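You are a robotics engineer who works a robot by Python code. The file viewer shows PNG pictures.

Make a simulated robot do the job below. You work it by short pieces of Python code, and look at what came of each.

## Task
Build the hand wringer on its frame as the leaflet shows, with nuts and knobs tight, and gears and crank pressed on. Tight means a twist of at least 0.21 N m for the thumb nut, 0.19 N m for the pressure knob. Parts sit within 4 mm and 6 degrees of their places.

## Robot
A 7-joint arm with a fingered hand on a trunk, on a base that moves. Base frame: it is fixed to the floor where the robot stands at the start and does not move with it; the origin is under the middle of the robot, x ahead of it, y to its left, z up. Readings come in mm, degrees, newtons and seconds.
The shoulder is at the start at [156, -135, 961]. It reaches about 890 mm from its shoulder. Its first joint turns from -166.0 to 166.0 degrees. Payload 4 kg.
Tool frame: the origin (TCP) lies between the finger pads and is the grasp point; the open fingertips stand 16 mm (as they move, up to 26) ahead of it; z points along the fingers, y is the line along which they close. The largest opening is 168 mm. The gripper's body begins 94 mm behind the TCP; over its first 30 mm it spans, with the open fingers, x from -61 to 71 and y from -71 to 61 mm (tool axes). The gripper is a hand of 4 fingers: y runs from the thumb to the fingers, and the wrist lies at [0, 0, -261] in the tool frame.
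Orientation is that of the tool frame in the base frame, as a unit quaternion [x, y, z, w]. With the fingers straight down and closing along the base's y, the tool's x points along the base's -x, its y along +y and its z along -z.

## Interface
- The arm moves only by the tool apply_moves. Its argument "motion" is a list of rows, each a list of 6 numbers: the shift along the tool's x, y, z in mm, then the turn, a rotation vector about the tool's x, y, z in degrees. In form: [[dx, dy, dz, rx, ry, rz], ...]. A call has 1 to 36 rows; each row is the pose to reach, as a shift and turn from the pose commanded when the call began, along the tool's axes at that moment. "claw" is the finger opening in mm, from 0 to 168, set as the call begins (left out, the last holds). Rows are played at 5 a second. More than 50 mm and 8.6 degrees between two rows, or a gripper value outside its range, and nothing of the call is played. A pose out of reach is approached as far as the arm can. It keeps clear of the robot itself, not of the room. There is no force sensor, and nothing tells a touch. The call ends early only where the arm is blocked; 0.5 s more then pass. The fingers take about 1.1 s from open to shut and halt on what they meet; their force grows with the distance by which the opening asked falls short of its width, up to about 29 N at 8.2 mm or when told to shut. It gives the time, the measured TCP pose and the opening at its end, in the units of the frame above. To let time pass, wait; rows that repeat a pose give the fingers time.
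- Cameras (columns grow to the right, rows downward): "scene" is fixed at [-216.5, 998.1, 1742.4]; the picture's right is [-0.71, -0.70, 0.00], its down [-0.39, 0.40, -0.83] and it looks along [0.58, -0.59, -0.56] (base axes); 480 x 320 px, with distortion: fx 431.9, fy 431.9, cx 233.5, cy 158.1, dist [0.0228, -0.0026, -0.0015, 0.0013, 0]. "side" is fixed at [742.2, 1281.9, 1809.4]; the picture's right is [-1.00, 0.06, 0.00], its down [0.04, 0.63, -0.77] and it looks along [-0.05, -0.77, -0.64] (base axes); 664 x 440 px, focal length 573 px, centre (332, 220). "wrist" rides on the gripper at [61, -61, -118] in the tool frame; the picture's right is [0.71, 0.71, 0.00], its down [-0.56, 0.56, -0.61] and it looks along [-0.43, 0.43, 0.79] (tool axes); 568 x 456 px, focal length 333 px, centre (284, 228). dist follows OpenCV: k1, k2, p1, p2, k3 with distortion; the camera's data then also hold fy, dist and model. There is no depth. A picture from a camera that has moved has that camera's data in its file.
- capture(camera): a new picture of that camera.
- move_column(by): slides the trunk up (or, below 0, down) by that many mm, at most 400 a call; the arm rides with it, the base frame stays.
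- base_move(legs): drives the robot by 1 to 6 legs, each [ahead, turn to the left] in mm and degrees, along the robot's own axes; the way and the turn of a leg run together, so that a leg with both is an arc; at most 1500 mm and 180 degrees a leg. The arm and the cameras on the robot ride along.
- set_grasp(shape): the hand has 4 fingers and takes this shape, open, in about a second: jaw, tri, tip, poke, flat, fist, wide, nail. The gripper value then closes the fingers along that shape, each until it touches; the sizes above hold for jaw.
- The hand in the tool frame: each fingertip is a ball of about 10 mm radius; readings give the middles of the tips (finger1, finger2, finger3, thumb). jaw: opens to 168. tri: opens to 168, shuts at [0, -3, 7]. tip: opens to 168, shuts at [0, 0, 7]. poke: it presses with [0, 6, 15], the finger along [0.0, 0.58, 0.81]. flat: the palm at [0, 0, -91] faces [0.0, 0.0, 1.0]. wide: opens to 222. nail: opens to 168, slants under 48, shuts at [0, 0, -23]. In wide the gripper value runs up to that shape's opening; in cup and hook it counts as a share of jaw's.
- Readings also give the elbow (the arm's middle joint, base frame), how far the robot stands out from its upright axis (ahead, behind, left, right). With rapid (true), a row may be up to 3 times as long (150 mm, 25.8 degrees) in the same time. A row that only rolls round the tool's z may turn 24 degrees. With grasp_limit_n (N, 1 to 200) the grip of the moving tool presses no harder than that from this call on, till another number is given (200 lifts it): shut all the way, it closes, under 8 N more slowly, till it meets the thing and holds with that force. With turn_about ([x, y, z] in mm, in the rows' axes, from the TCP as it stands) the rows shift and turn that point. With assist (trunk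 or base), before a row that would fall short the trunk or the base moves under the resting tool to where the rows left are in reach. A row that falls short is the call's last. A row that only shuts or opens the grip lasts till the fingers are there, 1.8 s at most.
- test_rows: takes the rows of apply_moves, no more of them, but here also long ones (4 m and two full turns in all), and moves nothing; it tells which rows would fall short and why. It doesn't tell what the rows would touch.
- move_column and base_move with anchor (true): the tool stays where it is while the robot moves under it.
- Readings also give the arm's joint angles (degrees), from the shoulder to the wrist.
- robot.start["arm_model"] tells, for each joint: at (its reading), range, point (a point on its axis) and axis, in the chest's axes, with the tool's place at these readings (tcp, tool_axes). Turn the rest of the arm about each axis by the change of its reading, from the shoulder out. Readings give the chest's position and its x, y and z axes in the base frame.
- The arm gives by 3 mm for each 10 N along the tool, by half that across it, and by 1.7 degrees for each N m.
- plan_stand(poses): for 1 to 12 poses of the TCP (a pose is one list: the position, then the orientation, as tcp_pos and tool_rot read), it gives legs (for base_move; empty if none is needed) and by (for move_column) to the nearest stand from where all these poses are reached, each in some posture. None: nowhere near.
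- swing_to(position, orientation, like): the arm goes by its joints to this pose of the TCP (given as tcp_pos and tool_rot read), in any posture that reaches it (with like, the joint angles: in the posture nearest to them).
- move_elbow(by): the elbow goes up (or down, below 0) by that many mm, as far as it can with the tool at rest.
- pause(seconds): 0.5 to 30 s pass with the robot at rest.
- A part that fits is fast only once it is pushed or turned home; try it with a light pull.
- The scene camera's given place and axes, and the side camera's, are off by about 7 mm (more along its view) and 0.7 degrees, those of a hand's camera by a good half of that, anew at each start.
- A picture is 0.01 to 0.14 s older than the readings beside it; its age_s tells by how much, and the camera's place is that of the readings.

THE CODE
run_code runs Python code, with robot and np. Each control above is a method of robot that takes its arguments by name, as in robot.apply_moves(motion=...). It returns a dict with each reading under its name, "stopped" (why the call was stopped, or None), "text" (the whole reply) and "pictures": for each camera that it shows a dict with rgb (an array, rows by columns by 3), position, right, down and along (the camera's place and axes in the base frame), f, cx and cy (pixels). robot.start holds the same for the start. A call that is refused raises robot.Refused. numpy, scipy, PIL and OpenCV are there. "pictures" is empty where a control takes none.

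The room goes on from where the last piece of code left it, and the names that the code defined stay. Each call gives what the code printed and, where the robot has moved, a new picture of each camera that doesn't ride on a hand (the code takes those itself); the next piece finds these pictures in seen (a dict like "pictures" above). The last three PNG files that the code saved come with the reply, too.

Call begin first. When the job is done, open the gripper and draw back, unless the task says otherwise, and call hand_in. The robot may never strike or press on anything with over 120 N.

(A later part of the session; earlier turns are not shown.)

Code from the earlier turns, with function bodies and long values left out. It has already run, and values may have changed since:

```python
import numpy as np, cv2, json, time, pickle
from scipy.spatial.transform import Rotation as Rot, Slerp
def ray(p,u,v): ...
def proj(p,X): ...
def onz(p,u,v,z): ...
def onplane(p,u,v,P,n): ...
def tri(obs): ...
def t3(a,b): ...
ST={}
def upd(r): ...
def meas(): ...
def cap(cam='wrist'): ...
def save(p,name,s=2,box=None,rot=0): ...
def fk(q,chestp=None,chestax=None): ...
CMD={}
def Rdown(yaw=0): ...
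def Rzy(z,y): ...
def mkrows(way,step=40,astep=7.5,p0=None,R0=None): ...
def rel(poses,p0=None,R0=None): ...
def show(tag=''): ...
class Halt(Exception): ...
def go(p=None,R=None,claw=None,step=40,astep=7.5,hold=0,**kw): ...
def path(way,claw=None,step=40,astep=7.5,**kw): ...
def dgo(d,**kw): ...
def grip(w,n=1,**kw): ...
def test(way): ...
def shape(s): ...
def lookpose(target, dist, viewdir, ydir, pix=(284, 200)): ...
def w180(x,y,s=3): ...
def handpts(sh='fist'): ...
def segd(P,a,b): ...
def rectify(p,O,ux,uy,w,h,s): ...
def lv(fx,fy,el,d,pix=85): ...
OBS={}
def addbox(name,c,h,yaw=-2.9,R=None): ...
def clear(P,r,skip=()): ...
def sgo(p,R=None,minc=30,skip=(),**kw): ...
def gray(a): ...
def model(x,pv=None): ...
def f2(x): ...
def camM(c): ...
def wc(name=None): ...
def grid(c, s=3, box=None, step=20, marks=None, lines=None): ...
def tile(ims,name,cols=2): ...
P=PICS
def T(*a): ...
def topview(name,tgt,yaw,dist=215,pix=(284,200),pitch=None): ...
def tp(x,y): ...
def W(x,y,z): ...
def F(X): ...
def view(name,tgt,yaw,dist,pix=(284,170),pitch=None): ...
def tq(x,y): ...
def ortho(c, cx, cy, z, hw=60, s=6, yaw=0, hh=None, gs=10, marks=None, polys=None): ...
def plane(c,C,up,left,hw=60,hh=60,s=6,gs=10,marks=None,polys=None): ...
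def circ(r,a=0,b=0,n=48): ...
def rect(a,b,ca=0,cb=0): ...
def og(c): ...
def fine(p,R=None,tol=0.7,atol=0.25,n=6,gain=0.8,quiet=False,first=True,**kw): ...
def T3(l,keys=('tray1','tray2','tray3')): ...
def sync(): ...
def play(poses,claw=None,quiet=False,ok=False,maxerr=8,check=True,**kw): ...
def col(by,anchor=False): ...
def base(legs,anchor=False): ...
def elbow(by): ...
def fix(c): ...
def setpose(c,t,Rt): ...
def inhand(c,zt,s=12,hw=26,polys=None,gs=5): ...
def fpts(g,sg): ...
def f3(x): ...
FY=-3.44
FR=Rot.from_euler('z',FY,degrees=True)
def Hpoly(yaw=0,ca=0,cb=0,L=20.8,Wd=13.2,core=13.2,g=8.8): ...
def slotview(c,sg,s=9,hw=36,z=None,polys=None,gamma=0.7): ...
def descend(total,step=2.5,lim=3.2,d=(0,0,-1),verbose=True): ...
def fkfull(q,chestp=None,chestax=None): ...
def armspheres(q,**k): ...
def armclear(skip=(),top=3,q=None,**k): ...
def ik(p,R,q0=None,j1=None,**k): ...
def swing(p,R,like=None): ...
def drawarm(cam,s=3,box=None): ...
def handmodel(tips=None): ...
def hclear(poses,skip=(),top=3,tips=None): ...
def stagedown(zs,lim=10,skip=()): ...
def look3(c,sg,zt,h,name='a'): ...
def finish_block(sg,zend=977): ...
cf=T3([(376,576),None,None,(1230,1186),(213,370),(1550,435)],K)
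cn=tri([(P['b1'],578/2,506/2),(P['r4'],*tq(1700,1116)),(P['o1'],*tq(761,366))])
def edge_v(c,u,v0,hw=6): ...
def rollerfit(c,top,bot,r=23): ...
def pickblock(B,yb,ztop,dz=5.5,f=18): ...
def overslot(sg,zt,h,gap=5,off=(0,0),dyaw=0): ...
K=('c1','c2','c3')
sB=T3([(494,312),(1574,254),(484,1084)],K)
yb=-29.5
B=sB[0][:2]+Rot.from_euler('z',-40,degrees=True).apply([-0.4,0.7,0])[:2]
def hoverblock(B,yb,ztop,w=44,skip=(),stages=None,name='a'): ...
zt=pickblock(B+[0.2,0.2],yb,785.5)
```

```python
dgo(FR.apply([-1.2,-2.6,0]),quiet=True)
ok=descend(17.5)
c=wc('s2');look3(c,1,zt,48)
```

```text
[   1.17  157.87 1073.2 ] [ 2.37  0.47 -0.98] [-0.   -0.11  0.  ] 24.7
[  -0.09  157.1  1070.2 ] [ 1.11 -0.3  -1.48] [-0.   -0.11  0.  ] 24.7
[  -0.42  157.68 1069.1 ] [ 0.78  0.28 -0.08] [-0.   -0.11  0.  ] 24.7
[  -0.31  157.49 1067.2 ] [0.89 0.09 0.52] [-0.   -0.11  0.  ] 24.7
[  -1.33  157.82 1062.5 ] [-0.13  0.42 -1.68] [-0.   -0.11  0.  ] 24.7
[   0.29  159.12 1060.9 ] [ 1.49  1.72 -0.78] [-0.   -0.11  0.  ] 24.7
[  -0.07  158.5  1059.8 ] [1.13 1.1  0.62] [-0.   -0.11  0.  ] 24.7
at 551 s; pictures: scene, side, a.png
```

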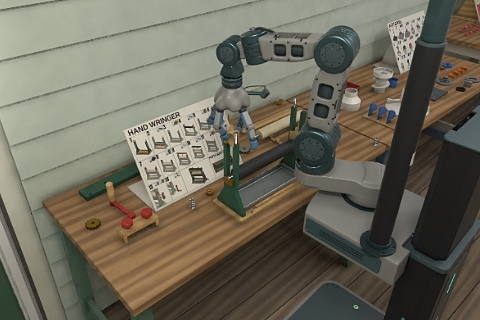

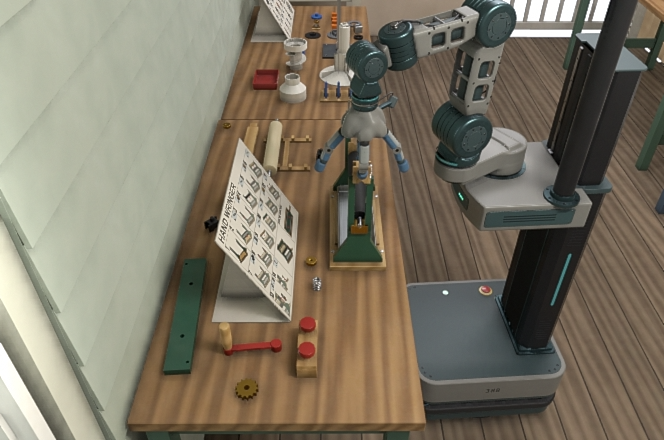

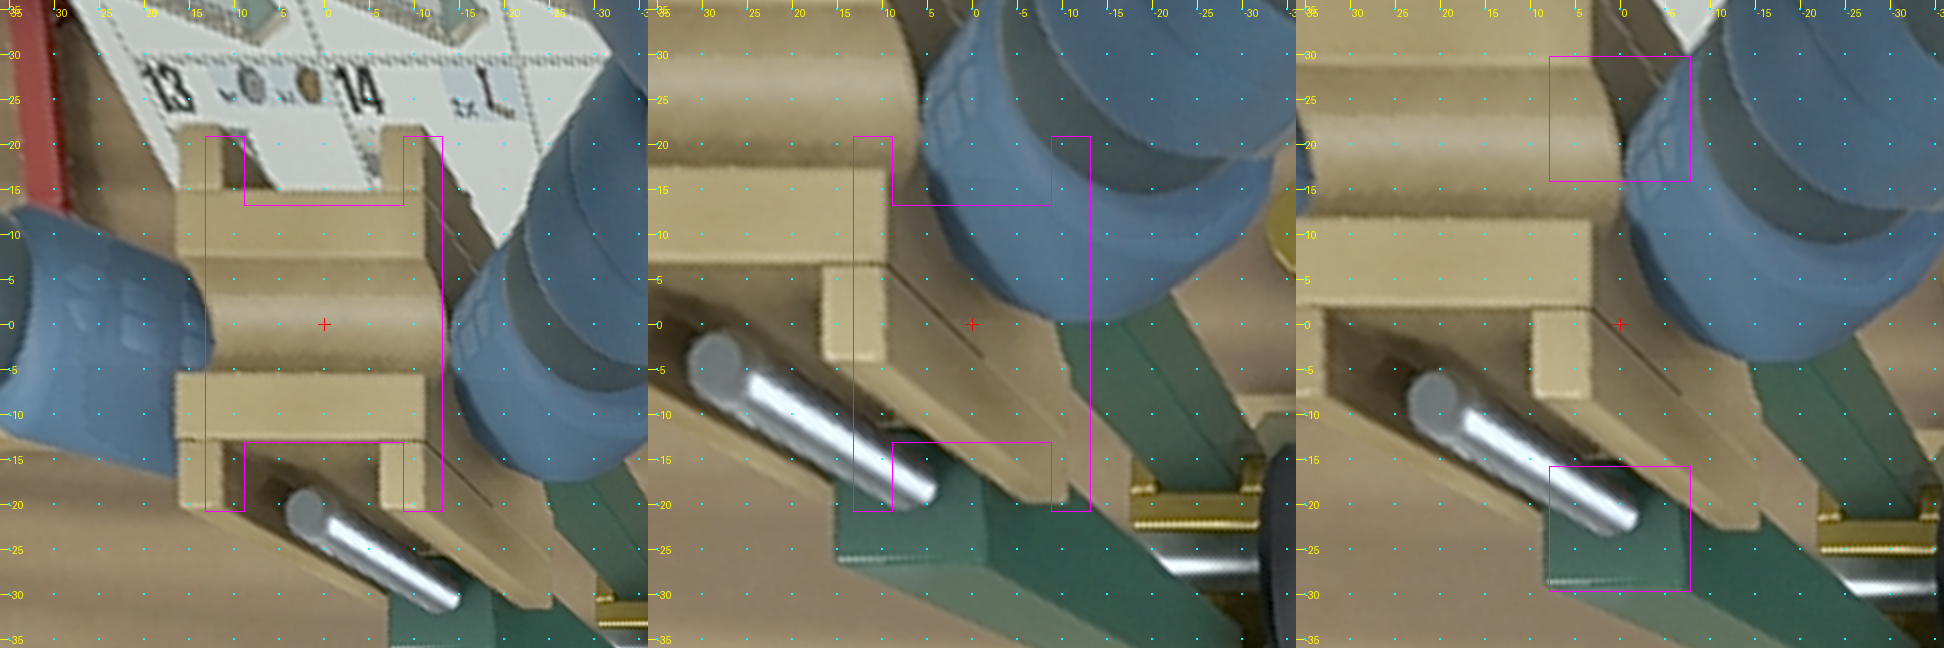

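```python
c=finish_block(1)
tile([grid(dict(c,rgb=(255*(c['rgb']/255)**.7).astype(np.uint8)),4,(200,60,400,260))],'a',1)
go([600,60,1180],Rdown(-10),step=40,quiet=True);shape('wide')
def gobase(x,y,h):
    bx,by,bh=ST['robot x, y, heading'];d=np.hypot(x-bx,y-by);a=np.degrees(np.arctan2(y-by,x-bx));wrap=lambda t:(t+180)%360-180
    if d<8: legs=[[0,wrap(h-bh)]]
    else:
        if abs(wrap(a-bh))+abs(wrap(h-a))>abs(wrap(a+180-bh))+abs(wrap(h-a-180)): a=wrap(a+180);d=-d
        legs=[[0,wrap(a-bh)],[d,0],[0,wrap(h-a)]]
    legs=[l for l in legs if abs(l[0])>1 or abs(l[1])>0.7];print(legs);return base(legs)
gobase(251,-194,-60);print(armclear())
view('o1',[835,-395,775],-49,330,pix=(284,150))
c=P['o1'];m=(cf[0]+cn[0])/2
tile([ortho(c,m[0],m[1],772.5,200,4.7,-3.6,110,gs=10)],'b',1);print(m)
```

```text
[ -0.27 158.49 991.1 ] [0.93 1.09 0.46] [-0.11  0.    0.  ] 25.1
[ -1.11 157.54 986.6 ] [0.09 0.14 0.51] [-0.11  0.    0.  ] 25.1
[  0.93 156.86 983.6 ] [ 2.13 -0.54  2.05] [-0.01 -0.23 -0.11] 25.1
[ -0.22 157.69 978.3 ] [0.98 0.29 1.3 ] [-0.   -0.11 -0.11] 25.1
 t 559.2 tcp [596.8 168.5 976.2] err [ 1.19  0.63 -0.8 ] [-0.   -0.11 -0.11] w 47.3 q [-30.4, 11.5, -6.3, 130.1, 0.1, 56.1, -67.4] chz 1102.4 
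[[0, np.float64(-60.34179981237119)], [np.float64(219.87789793428533), 0]]
base t 567.5 tcp [ 542.7 -550.4 1179.2] err [0.2 0.1 0.2] [-0.01  0.1   0.07] w 222.0 q [-17.6, 14.2, -16.7, 98.9, -1.2, 97.8, -75.3] chz 1103.5 
[253.6, -189.9, -59.1]
[('table', 145), ('roll1', 152), ('postR', 155)]
o1 330 [ 785.15 -390.5   954.95] [('roll1', 82), ('postR', 88)] [-43.2, 0.4, 14.1, 110.6, -0.2, 55.2, -57.4]
[ 830.08 -397.69  773.42]
at 571 s; pictures: scene, side, a.png, b.png
```

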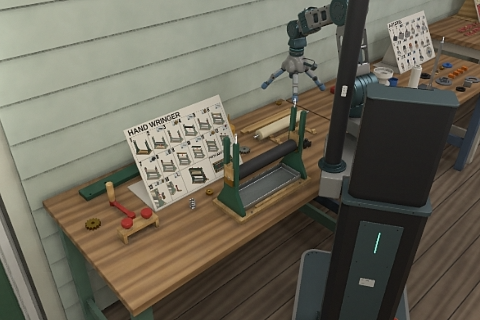

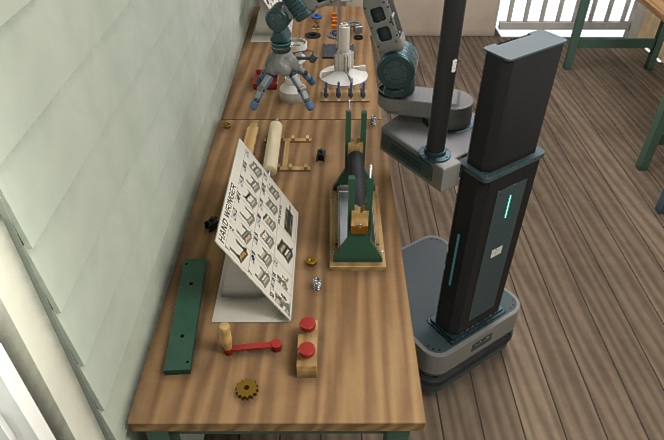

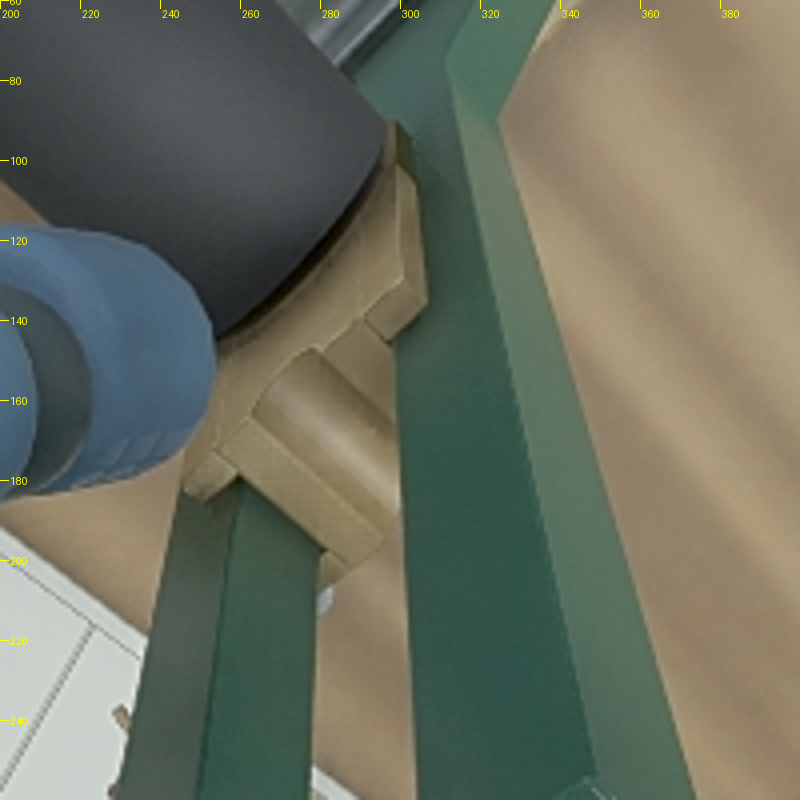

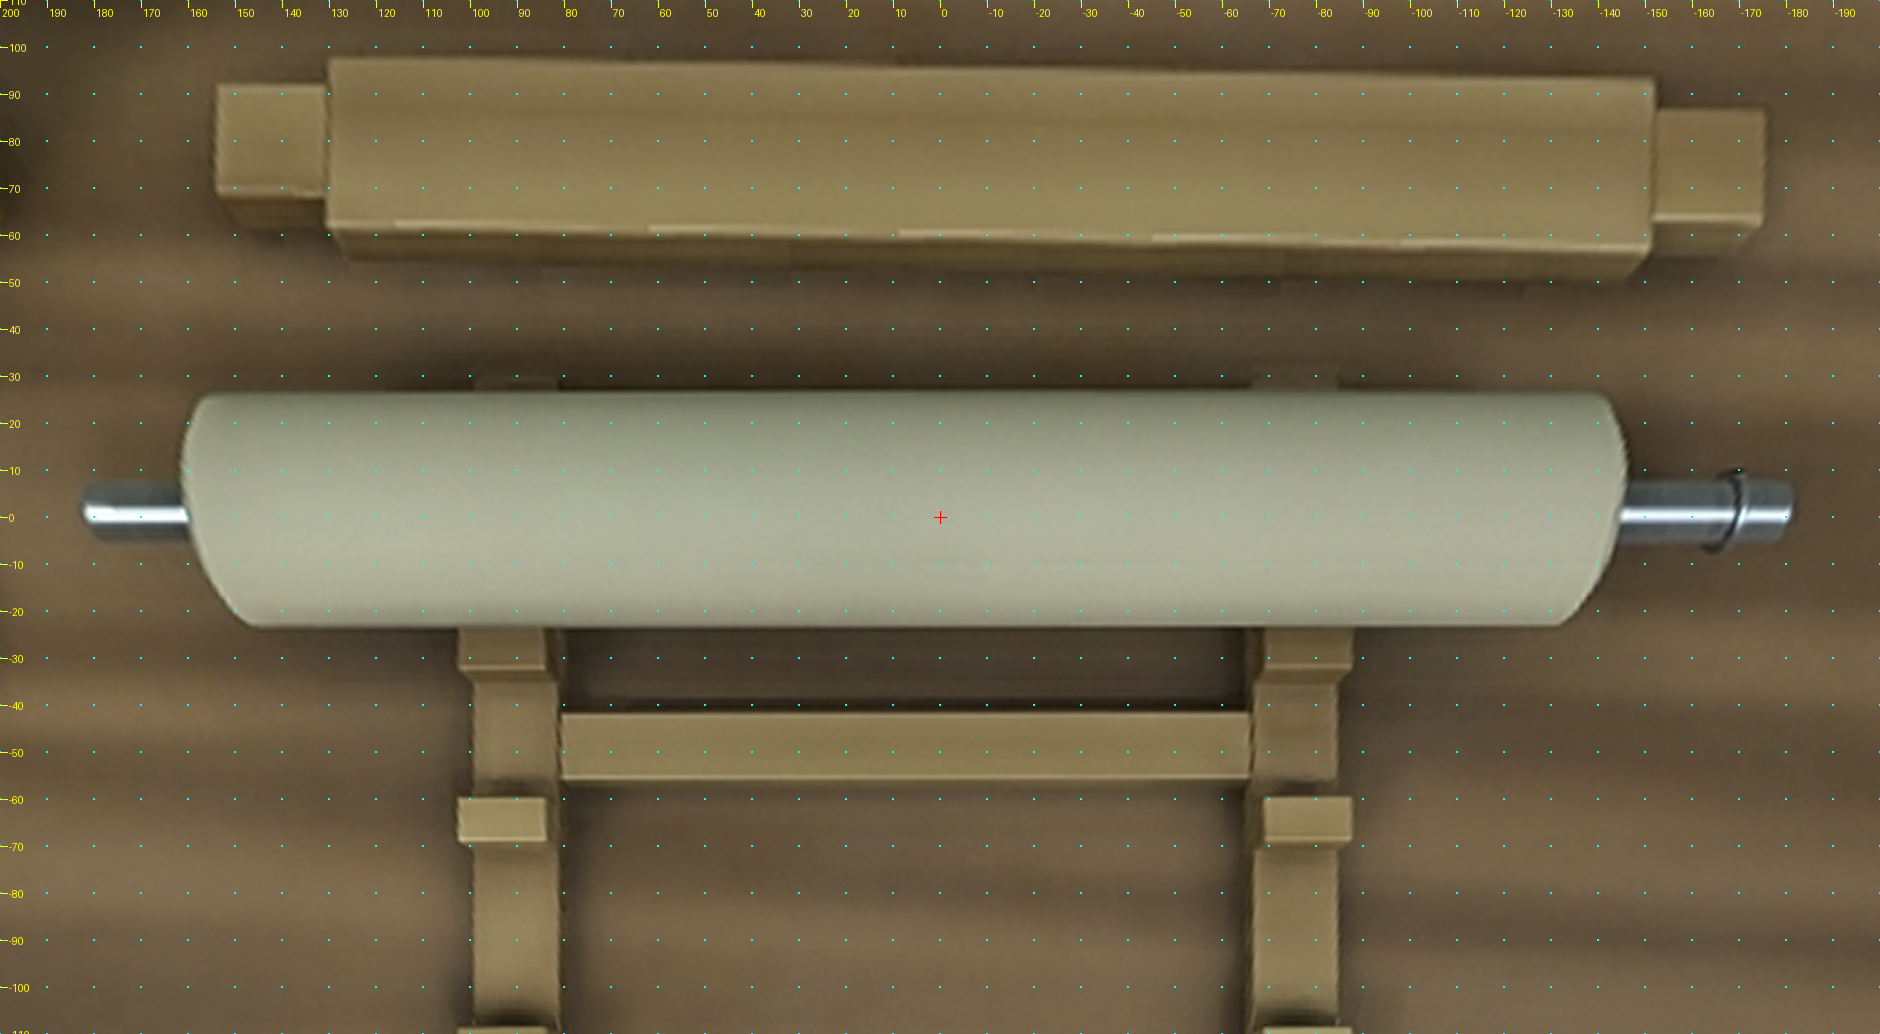

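```python
ry=-3.6;RB=m+Rot.from_euler('z',ry,degrees=True).apply([1.0,7.5,0]);RB[2]=773.5;print(RB)
OBS.pop('cream');addbox('bar',[917,-408,746],[19,175,9],-4.4)
R=Rdown(ry-45)
go([RB[0],RB[1],950],R,quiet=True);shape('jaw');grip(98,2,quiet=True)
stagedown([880,830])
c=wc('h1');print(c['tcp'])
tile([ortho(c,RB[0],RB[1],773.5,130,6,ry,60,gs=10)],'a',1)
```

```text
[ 831.54 -390.27  773.5 ]
880 [('roll1', 81), ('postR', 88), ('studR', 110)] [-43.4, -1.0, 31.2, 101.7, -0.2, 47.0, -56.3]
830 [('roll1', 82), ('postR', 88), ('studR', 110)] [-43.3, -1.5, 37.8, 102.5, -0.1, 39.7, -55.9]
[ 832.08 -388.76  830.53]
at 577 s; pictures: scene, side, a.png
```

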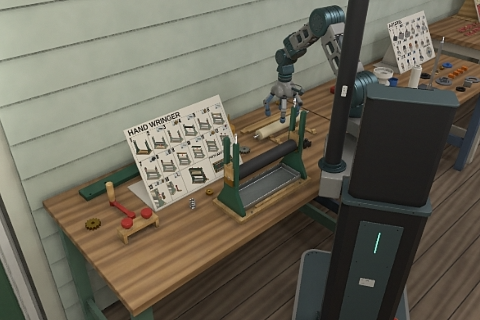

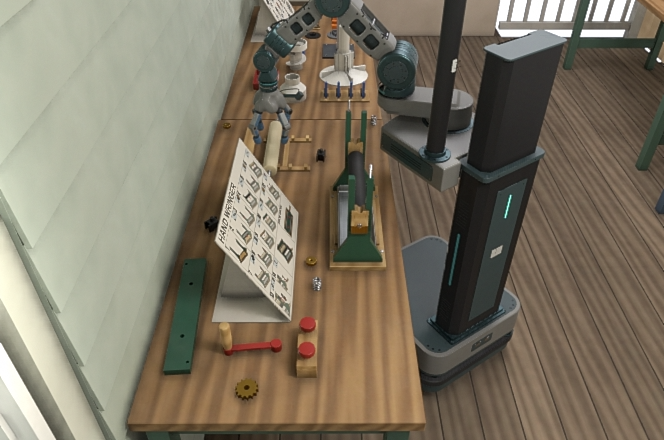

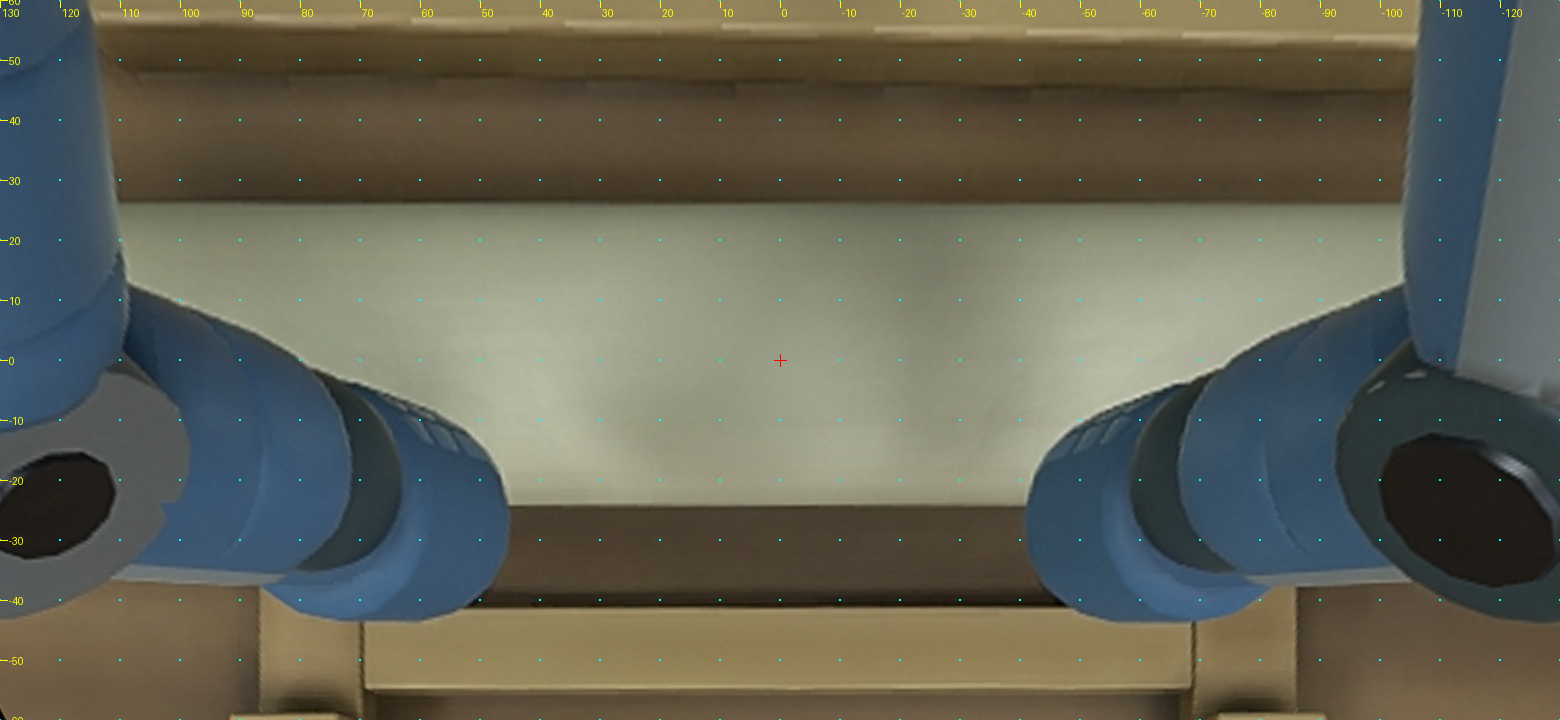

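```python
go([RB[0]-0.5,RB[1]-0.8,777],R,step=12,hold=1)
grip(50,4,grasp_limit_n=30);print(ST['fingertips'])
c1=wc('h3');print(c1['tcp'])
dgo([0,0,30],step=6);c2=wc('h4')
print(rollerfit(c2,[(250,158),(284,158),(325,158)],[(160,262),(270,262),(310,262),(420,262)]))
Rt_=c1['Rt'];ct=c1
tile([plane(c,c['tcp']+c['Rt'].apply([0,0,c['tcp'][2]-750]),c['Rt'].apply([-1,1,0])/2**.5,c['Rt'].apply([1,1,0])/2**.5,120,70,6,10) for c in (c1,c2)],'a',1)
go([RB[0],RB[1],1000],R,step=25,quiet=True);go([700,-420,1170],R,step=30)
```

```text
t 578.5 tcp [ 831.2 -390.7  775.7] err [ 0.16  0.37 -1.3 ] [0.15 0.06 0.08] w 97.2 q [-42.8, -1.9, 46.5, 100.7, -0.1, 32.9, -56.0] chz 1103.5 
 t 580.8 tcp [ 831.3 -391.3  774.3] err [ 0.26 -0.23 -2.7 ] [ 0.05  0.1  -0.07] w 66.3 q [-42.9, -1.9, 46.6, 100.6, -0.1, 32.8, -56.0] chz 1103.9 
[[39.3, -0.3, 5.9], [0.3, 40.8, 5.6], [-40.4, 0.4, 6.5], [-0.4, -40.1, 4.6]]
[ 831.44 -390.98  774.36]
 t 582.8 tcp [ 831.1 -391.3  807. ] err [ 0.06 -0.23  0.  ] [ 0.05  0.1  -0.07] w 66.3 q [-42.6, -2.2, 41.4, 102.0, -0.1, 36.6, -56.0] chz 1103.9 
(array([2.33, 6.92]), array([0.62, 0.39]), np.float64(0.3188384672298419))
 t 587.2 tcp [ 699.8 -419.9 1170. ] err [-0.2  0.1  0. ] [0.26 0.01 0.08] w 66.1 q [-37.9, 2.3, -7.0, 91.5, 1.0, 95.5, -66.2] chz 1103.9
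at 587 s; pictures: scene, side, a.png
```

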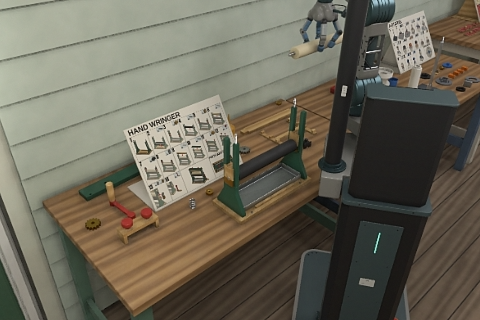

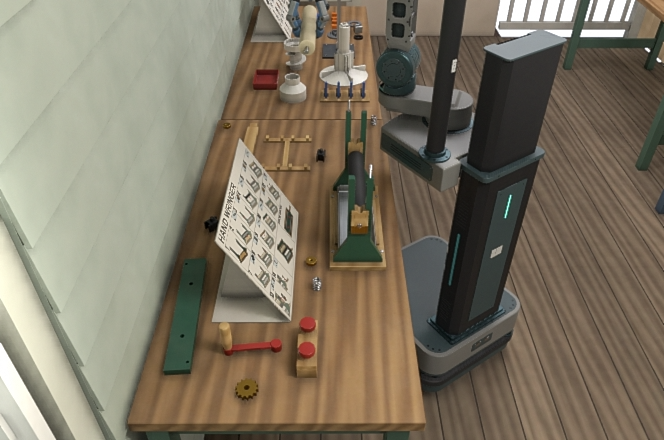

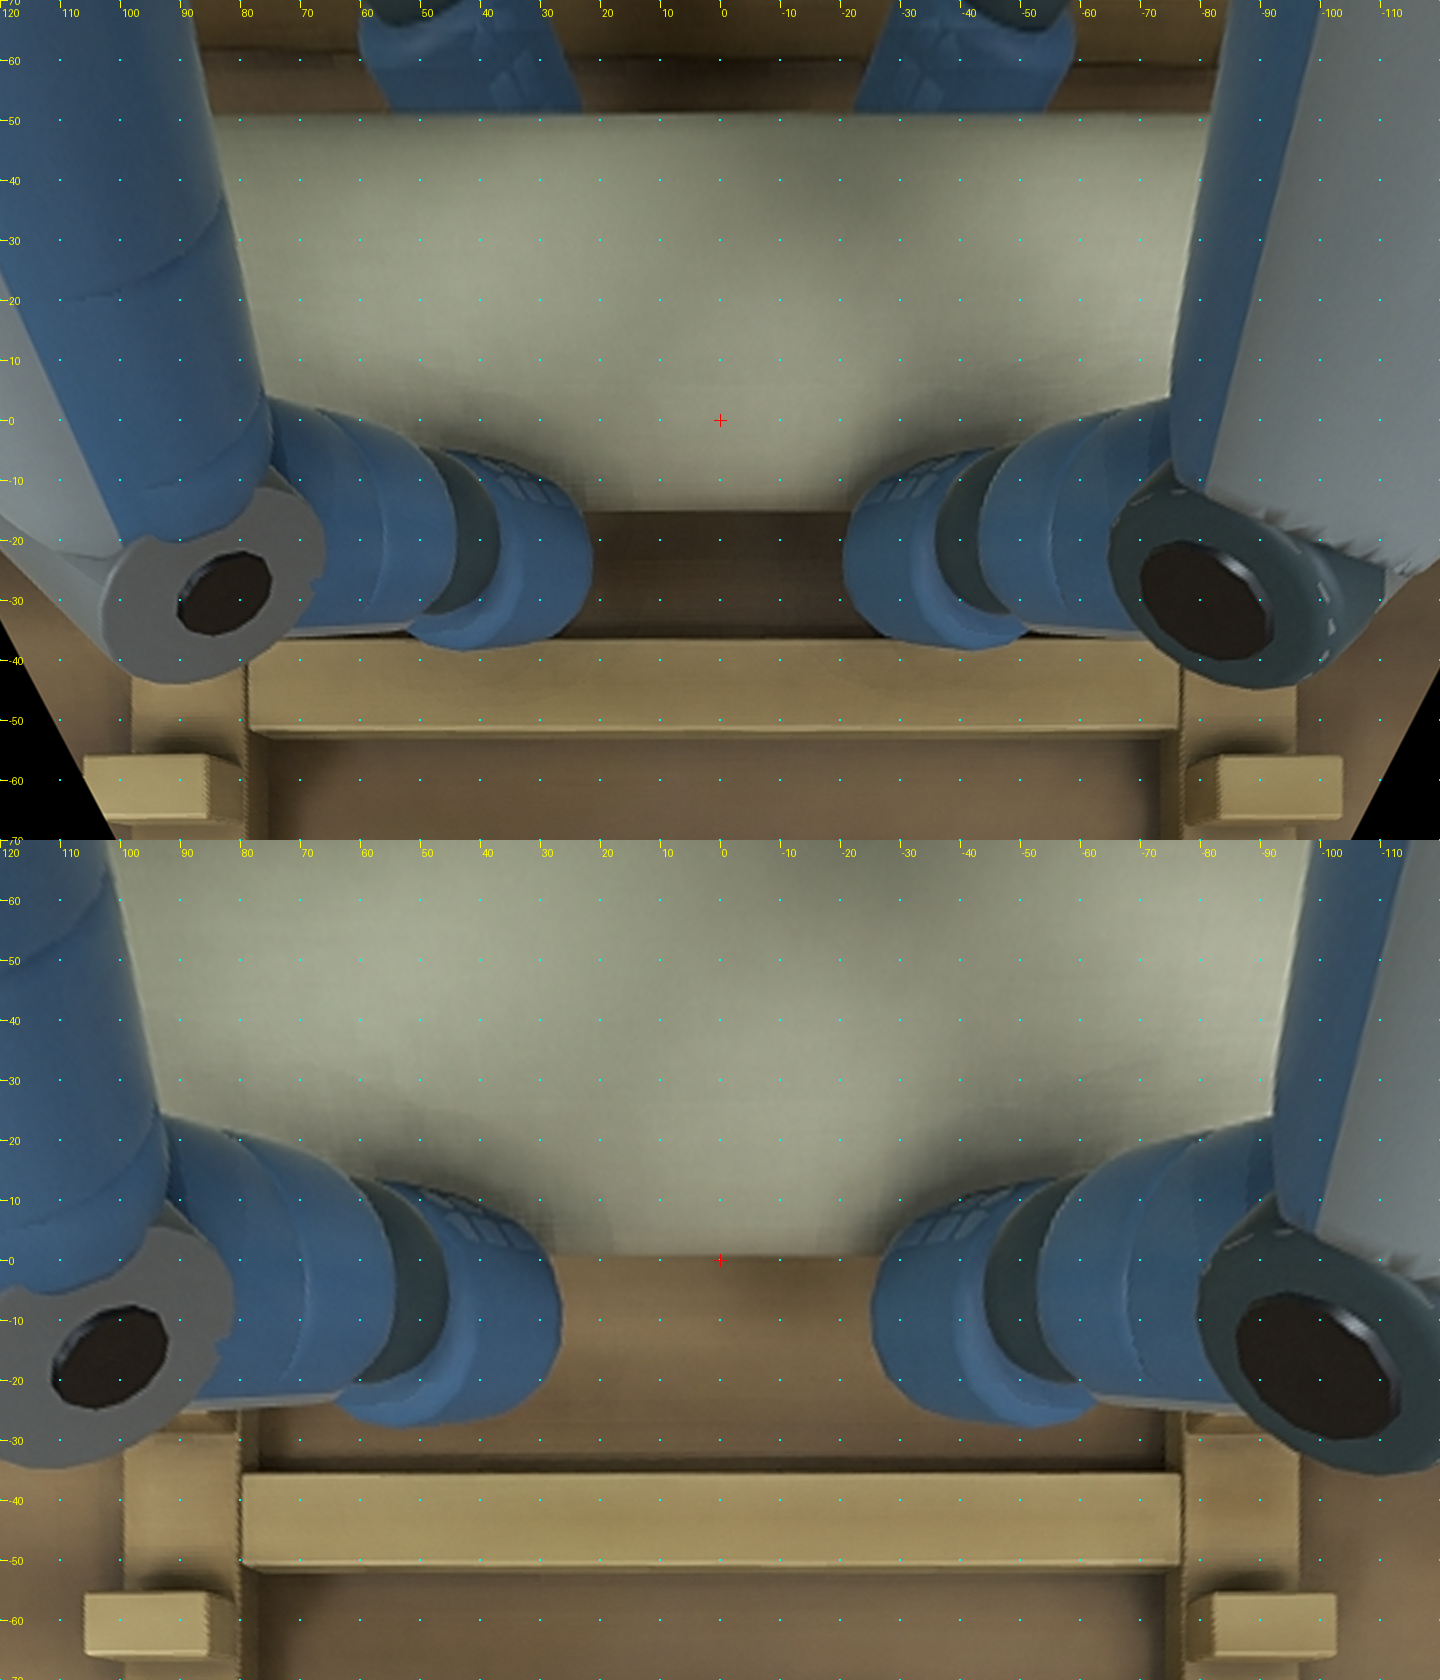

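```python
go([600,-560,1170],Rdown(-100),step=30,quiet=True)
gobase(143,0,0)
Rr=Rdown(FY-45)
path([(W(0,-2.3,1170),Rr),(W(0,-2.3,1100),Rr)],step=30)
c=wc('h5');print(rollerfit(c,[(250,158),(284,158),(325,158)],[(160,262),(270,262),(310,262),(420,262)]),F(c['tcp']))
tile([grid(c,1.5,step=50)],'a',1)
```

```text
[[np.float64(-219.53664842116908), 0], [0, np.float64(59.779256454947415)]]
base t 594.1 tcp [ 637.   104.  1169.7] err [-0.12 -0.38 -0.55] [-0.04 -0.07  0.03] w 65.6 q [-24.9, 16.8, -6.6, 91.1, 0.8, 95.4, -42.1] chz 1104.1 
[139.1, -4.6, -0.5]
 t 596.1 tcp [ 585.7    7.9 1101.1] err [-1.52 -0.48  1.1 ] [ 0.1  -0.05 -0.08] w 65.5 q [-14.9, 22.9, -21.6, 118.8, -0.6, 82.8, -49.2] chz 1104.1 
(array([-0.28,  2.01]), array([-0.7 ,  0.61]), np.float64(0.7748087462317592)) [  -1.44   -2.7  1100.71]
at 596 s; pictures: scene, side, a.png
```

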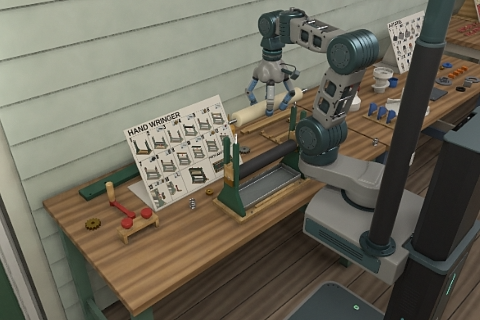

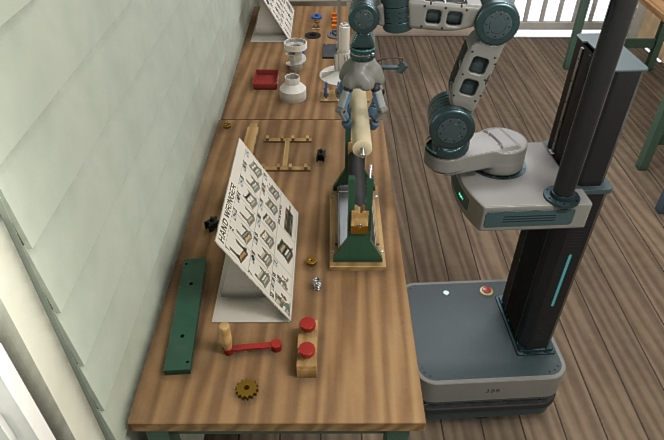

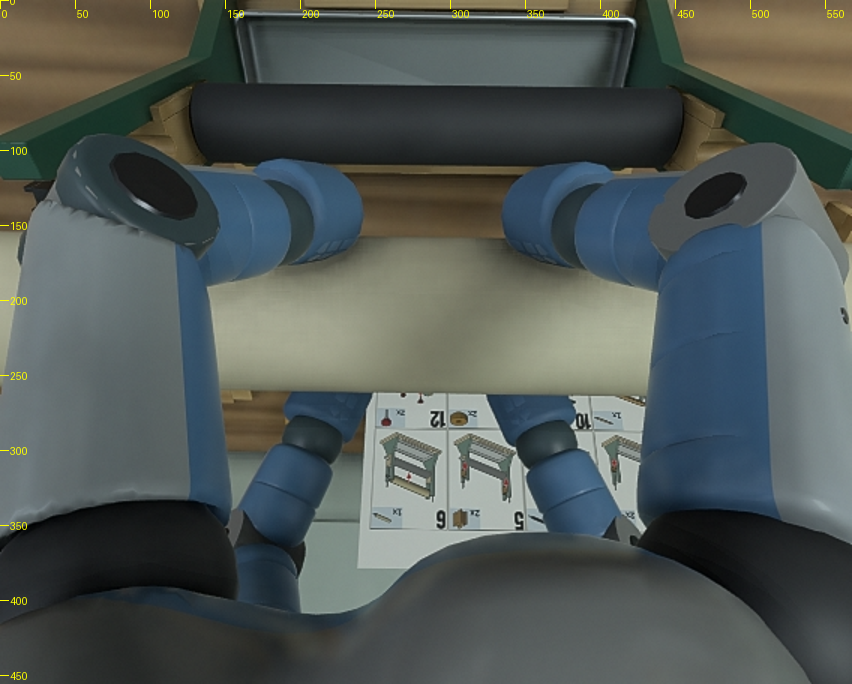

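```python
fit=rollerfit(c,[(255,158),(284,158),(320,158)],[(205,261),(230,261),(345,262),(365,262)]);print(fit)
Rr=Rdown(FY-45+np.clip(fit[1][0],-0.6,0.6))
go(W(0.3,-2.2,1075),Rr,step=15,quiet=True)
go(W(0.3,-2.2,1020),Rr,step=10,hold=1);go(W(0.3,-2.2,973),Rr,step=15,hold=1);print(armclear())
ok=descend(39,3,lim=3.0)
```

```text
(array([2.62, 6.76]), array([0.34, 0.06]), np.float64(0.18384898117387038))
 t 599.0 tcp [ 588.7    7.9 1020.7] err [ 1.17 -0.57  0.7 ] [0.05 0.1  0.2 ] w 65.5 q [-14.9, 22.4, -18.4, 132.2, -0.1, 66.2, -49.8] chz 1104.1 
 t 600.5 tcp [588.2   7.6 972.9] err [ 0.67 -0.87 -0.1 ] [0.05 0.1  0.2 ] w 65.6 q [-14.6, 22.1, -14.2, 138.6, -0.1, 55.7, -49.8] chz 1104.1 
[('roll1', 136), ('studR', 143), ('studL', 147)]
[  1.91  -2.77 971.5 ] [ 1.61 -0.57  1.5 ] [0.05 0.1  0.2 ] 65.6
[  1.23  -3.11 968.4 ] [ 0.93 -0.91  1.4 ] [0.05 0.1  0.2 ] 65.6
[  0.21  -2.87 964.8 ] [-0.09 -0.67  0.8 ] [0.05 0.1  0.2 ] 65.6
[  0.96  -3.63 961.9 ] [ 0.66 -1.43  0.9 ] [0.05 0.1  0.2 ] 65.7
[  1.37  -2.2  960.2 ] [ 1.07 -0.    2.2 ] [0.05 0.1  0.2 ] 65.7
[  1.59  -2.39 956.1 ] [ 1.29 -0.19  1.1 ] [0.05 0.1  0.2 ] 65.7
[  1.9   -2.67 952.5 ] [ 1.6  -0.47  0.5 ] [0.05 0.1  0.2 ] 65.7
[  0.29  -0.86 948.9 ] [-0.01  1.34 -0.1 ] [0.05 0.1  0.2 ] 65.7
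[  0.36  -1.96 946.7 ] [0.06 0.24 0.7 ] [0.05 0.1  0.2 ] 65.7
[  0.22  -1.37 944.  ] [-0.08  0.83  1.  ] [-0.15 -0.06  0.2 ] 65.7
[  1.28  -0.6  942.1 ] [0.98 1.6  2.1 ] [-0.31  0.14  0.05] 65.7
[ -0.13  -2.09 939.7 ] [-0.43  0.11  2.7 ] [ 0.    0.   -0.05] 65.7
[ -0.03  -2.19 939.3 ] [-0.33  0.01  5.3 ] [-0.1   0.05 -0.05] 65.7
at 610 s; pictures: scene, side
```

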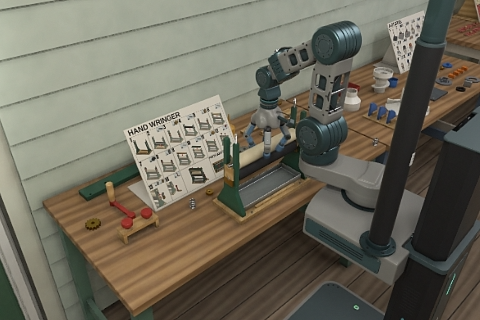

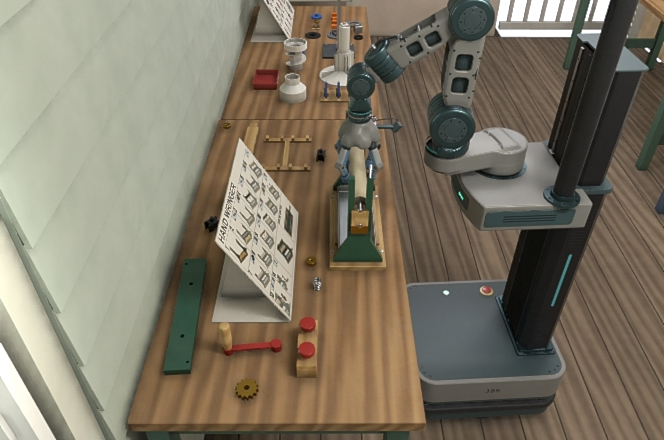

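```python
dgo([0,0,5],quiet=True);grip(100,3,quiet=True)
go(W(0,0,1000),step=20,quiet=True);go(W(0,0,1130),step=30,quiet=True)
addbox('roll2',W(0,-6,938),[23,182,23],FY)
shape('wide')
view('e3',W(0,160,938),42,260,pix=(284,170))
view('e2',W(0,-175,938),20,240,pix=(284,200))
tile([ortho(dict(P[k],gamma=.7),*W(0,yy,0)[:2],937.5,45,10,FY,30,gs=5) for k,yy in(('e2',-170),('e3',160))]+[grid(P['e2'],3.5,(160,100,410,270))],'a',2)
```

```text
e3 260 [ 593.21  135.27 1046.7 ] [('studL', 135), ('roll2', 137)] [-16.5, -5.4, -14.7, 123.6, -0.2, 71.2, -110.3]
e2 240 [ 559.18 -207.23 1023.48] [('studR', 122), ('postR', 139)] [25.5, 6.1, -14.4, 127.9, 0.6, 66.4, -142.6]
at 623 s; pictures: scene, side, a.png
```

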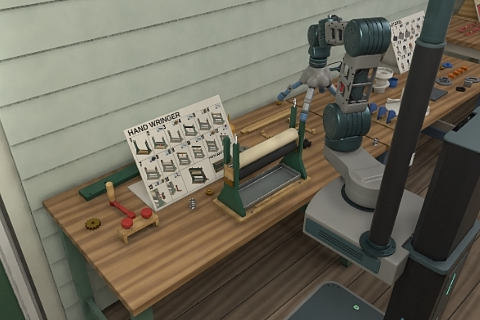

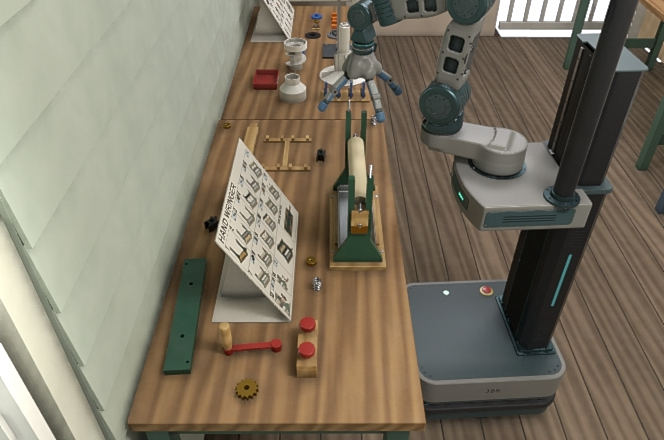

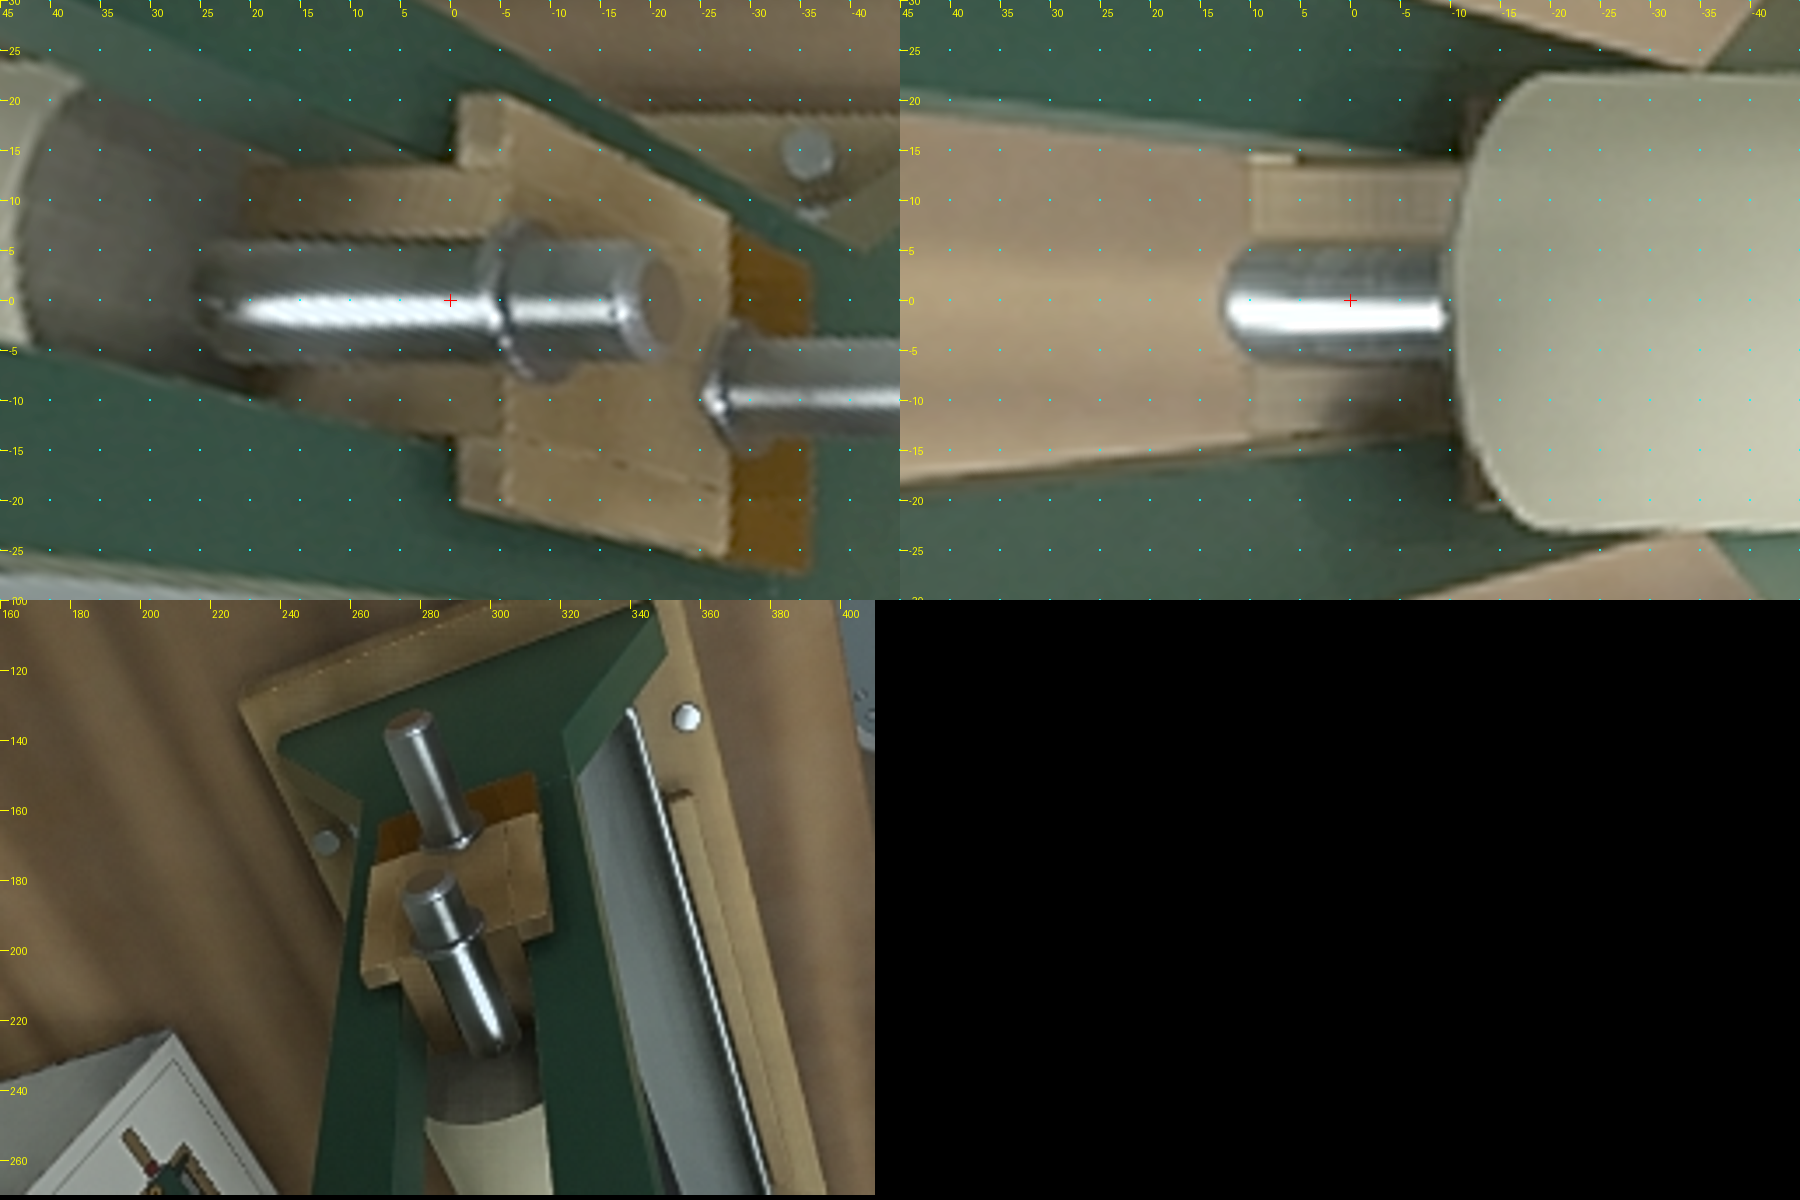

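```python
addbox('rack',[786,-387,750],[85,92,14],-3.7)
view('a1',[670,-359,762],-93,250,pix=(284,190));view('a2',[670,-359,762],-20,215,pix=(284,190))
tile([ortho(dict(P[k],gamma=.55),670,-359,z,32,9,-100,32,gs=5,polys=[Hpoly()]) for z in (762,774) for k in('a1','a2','o2')],'a',3)
tile([grid(dict(P[k],rgb=(255*(P[k]['rgb']/255)**.55).astype(np.uint8)),5,(224,130,344,250)) for k in('a1','a2')],'b',2)
```

```text
a1 250 [ 637.31 -326.96  857.86] [('studR', 109), ('postR', 130)] [17.2, 27.1, 32.3, 105.3, 0.2, 42.4, -41.7]
a2 215 [ 650.18 -372.1   829.05] [('studR', 135), ('postR', 139)] [29.3, 13.7, 41.0, 97.0, 0.3, 41.9, -113.6]
at 632 s; pictures: scene, side, a.png, b.png
```

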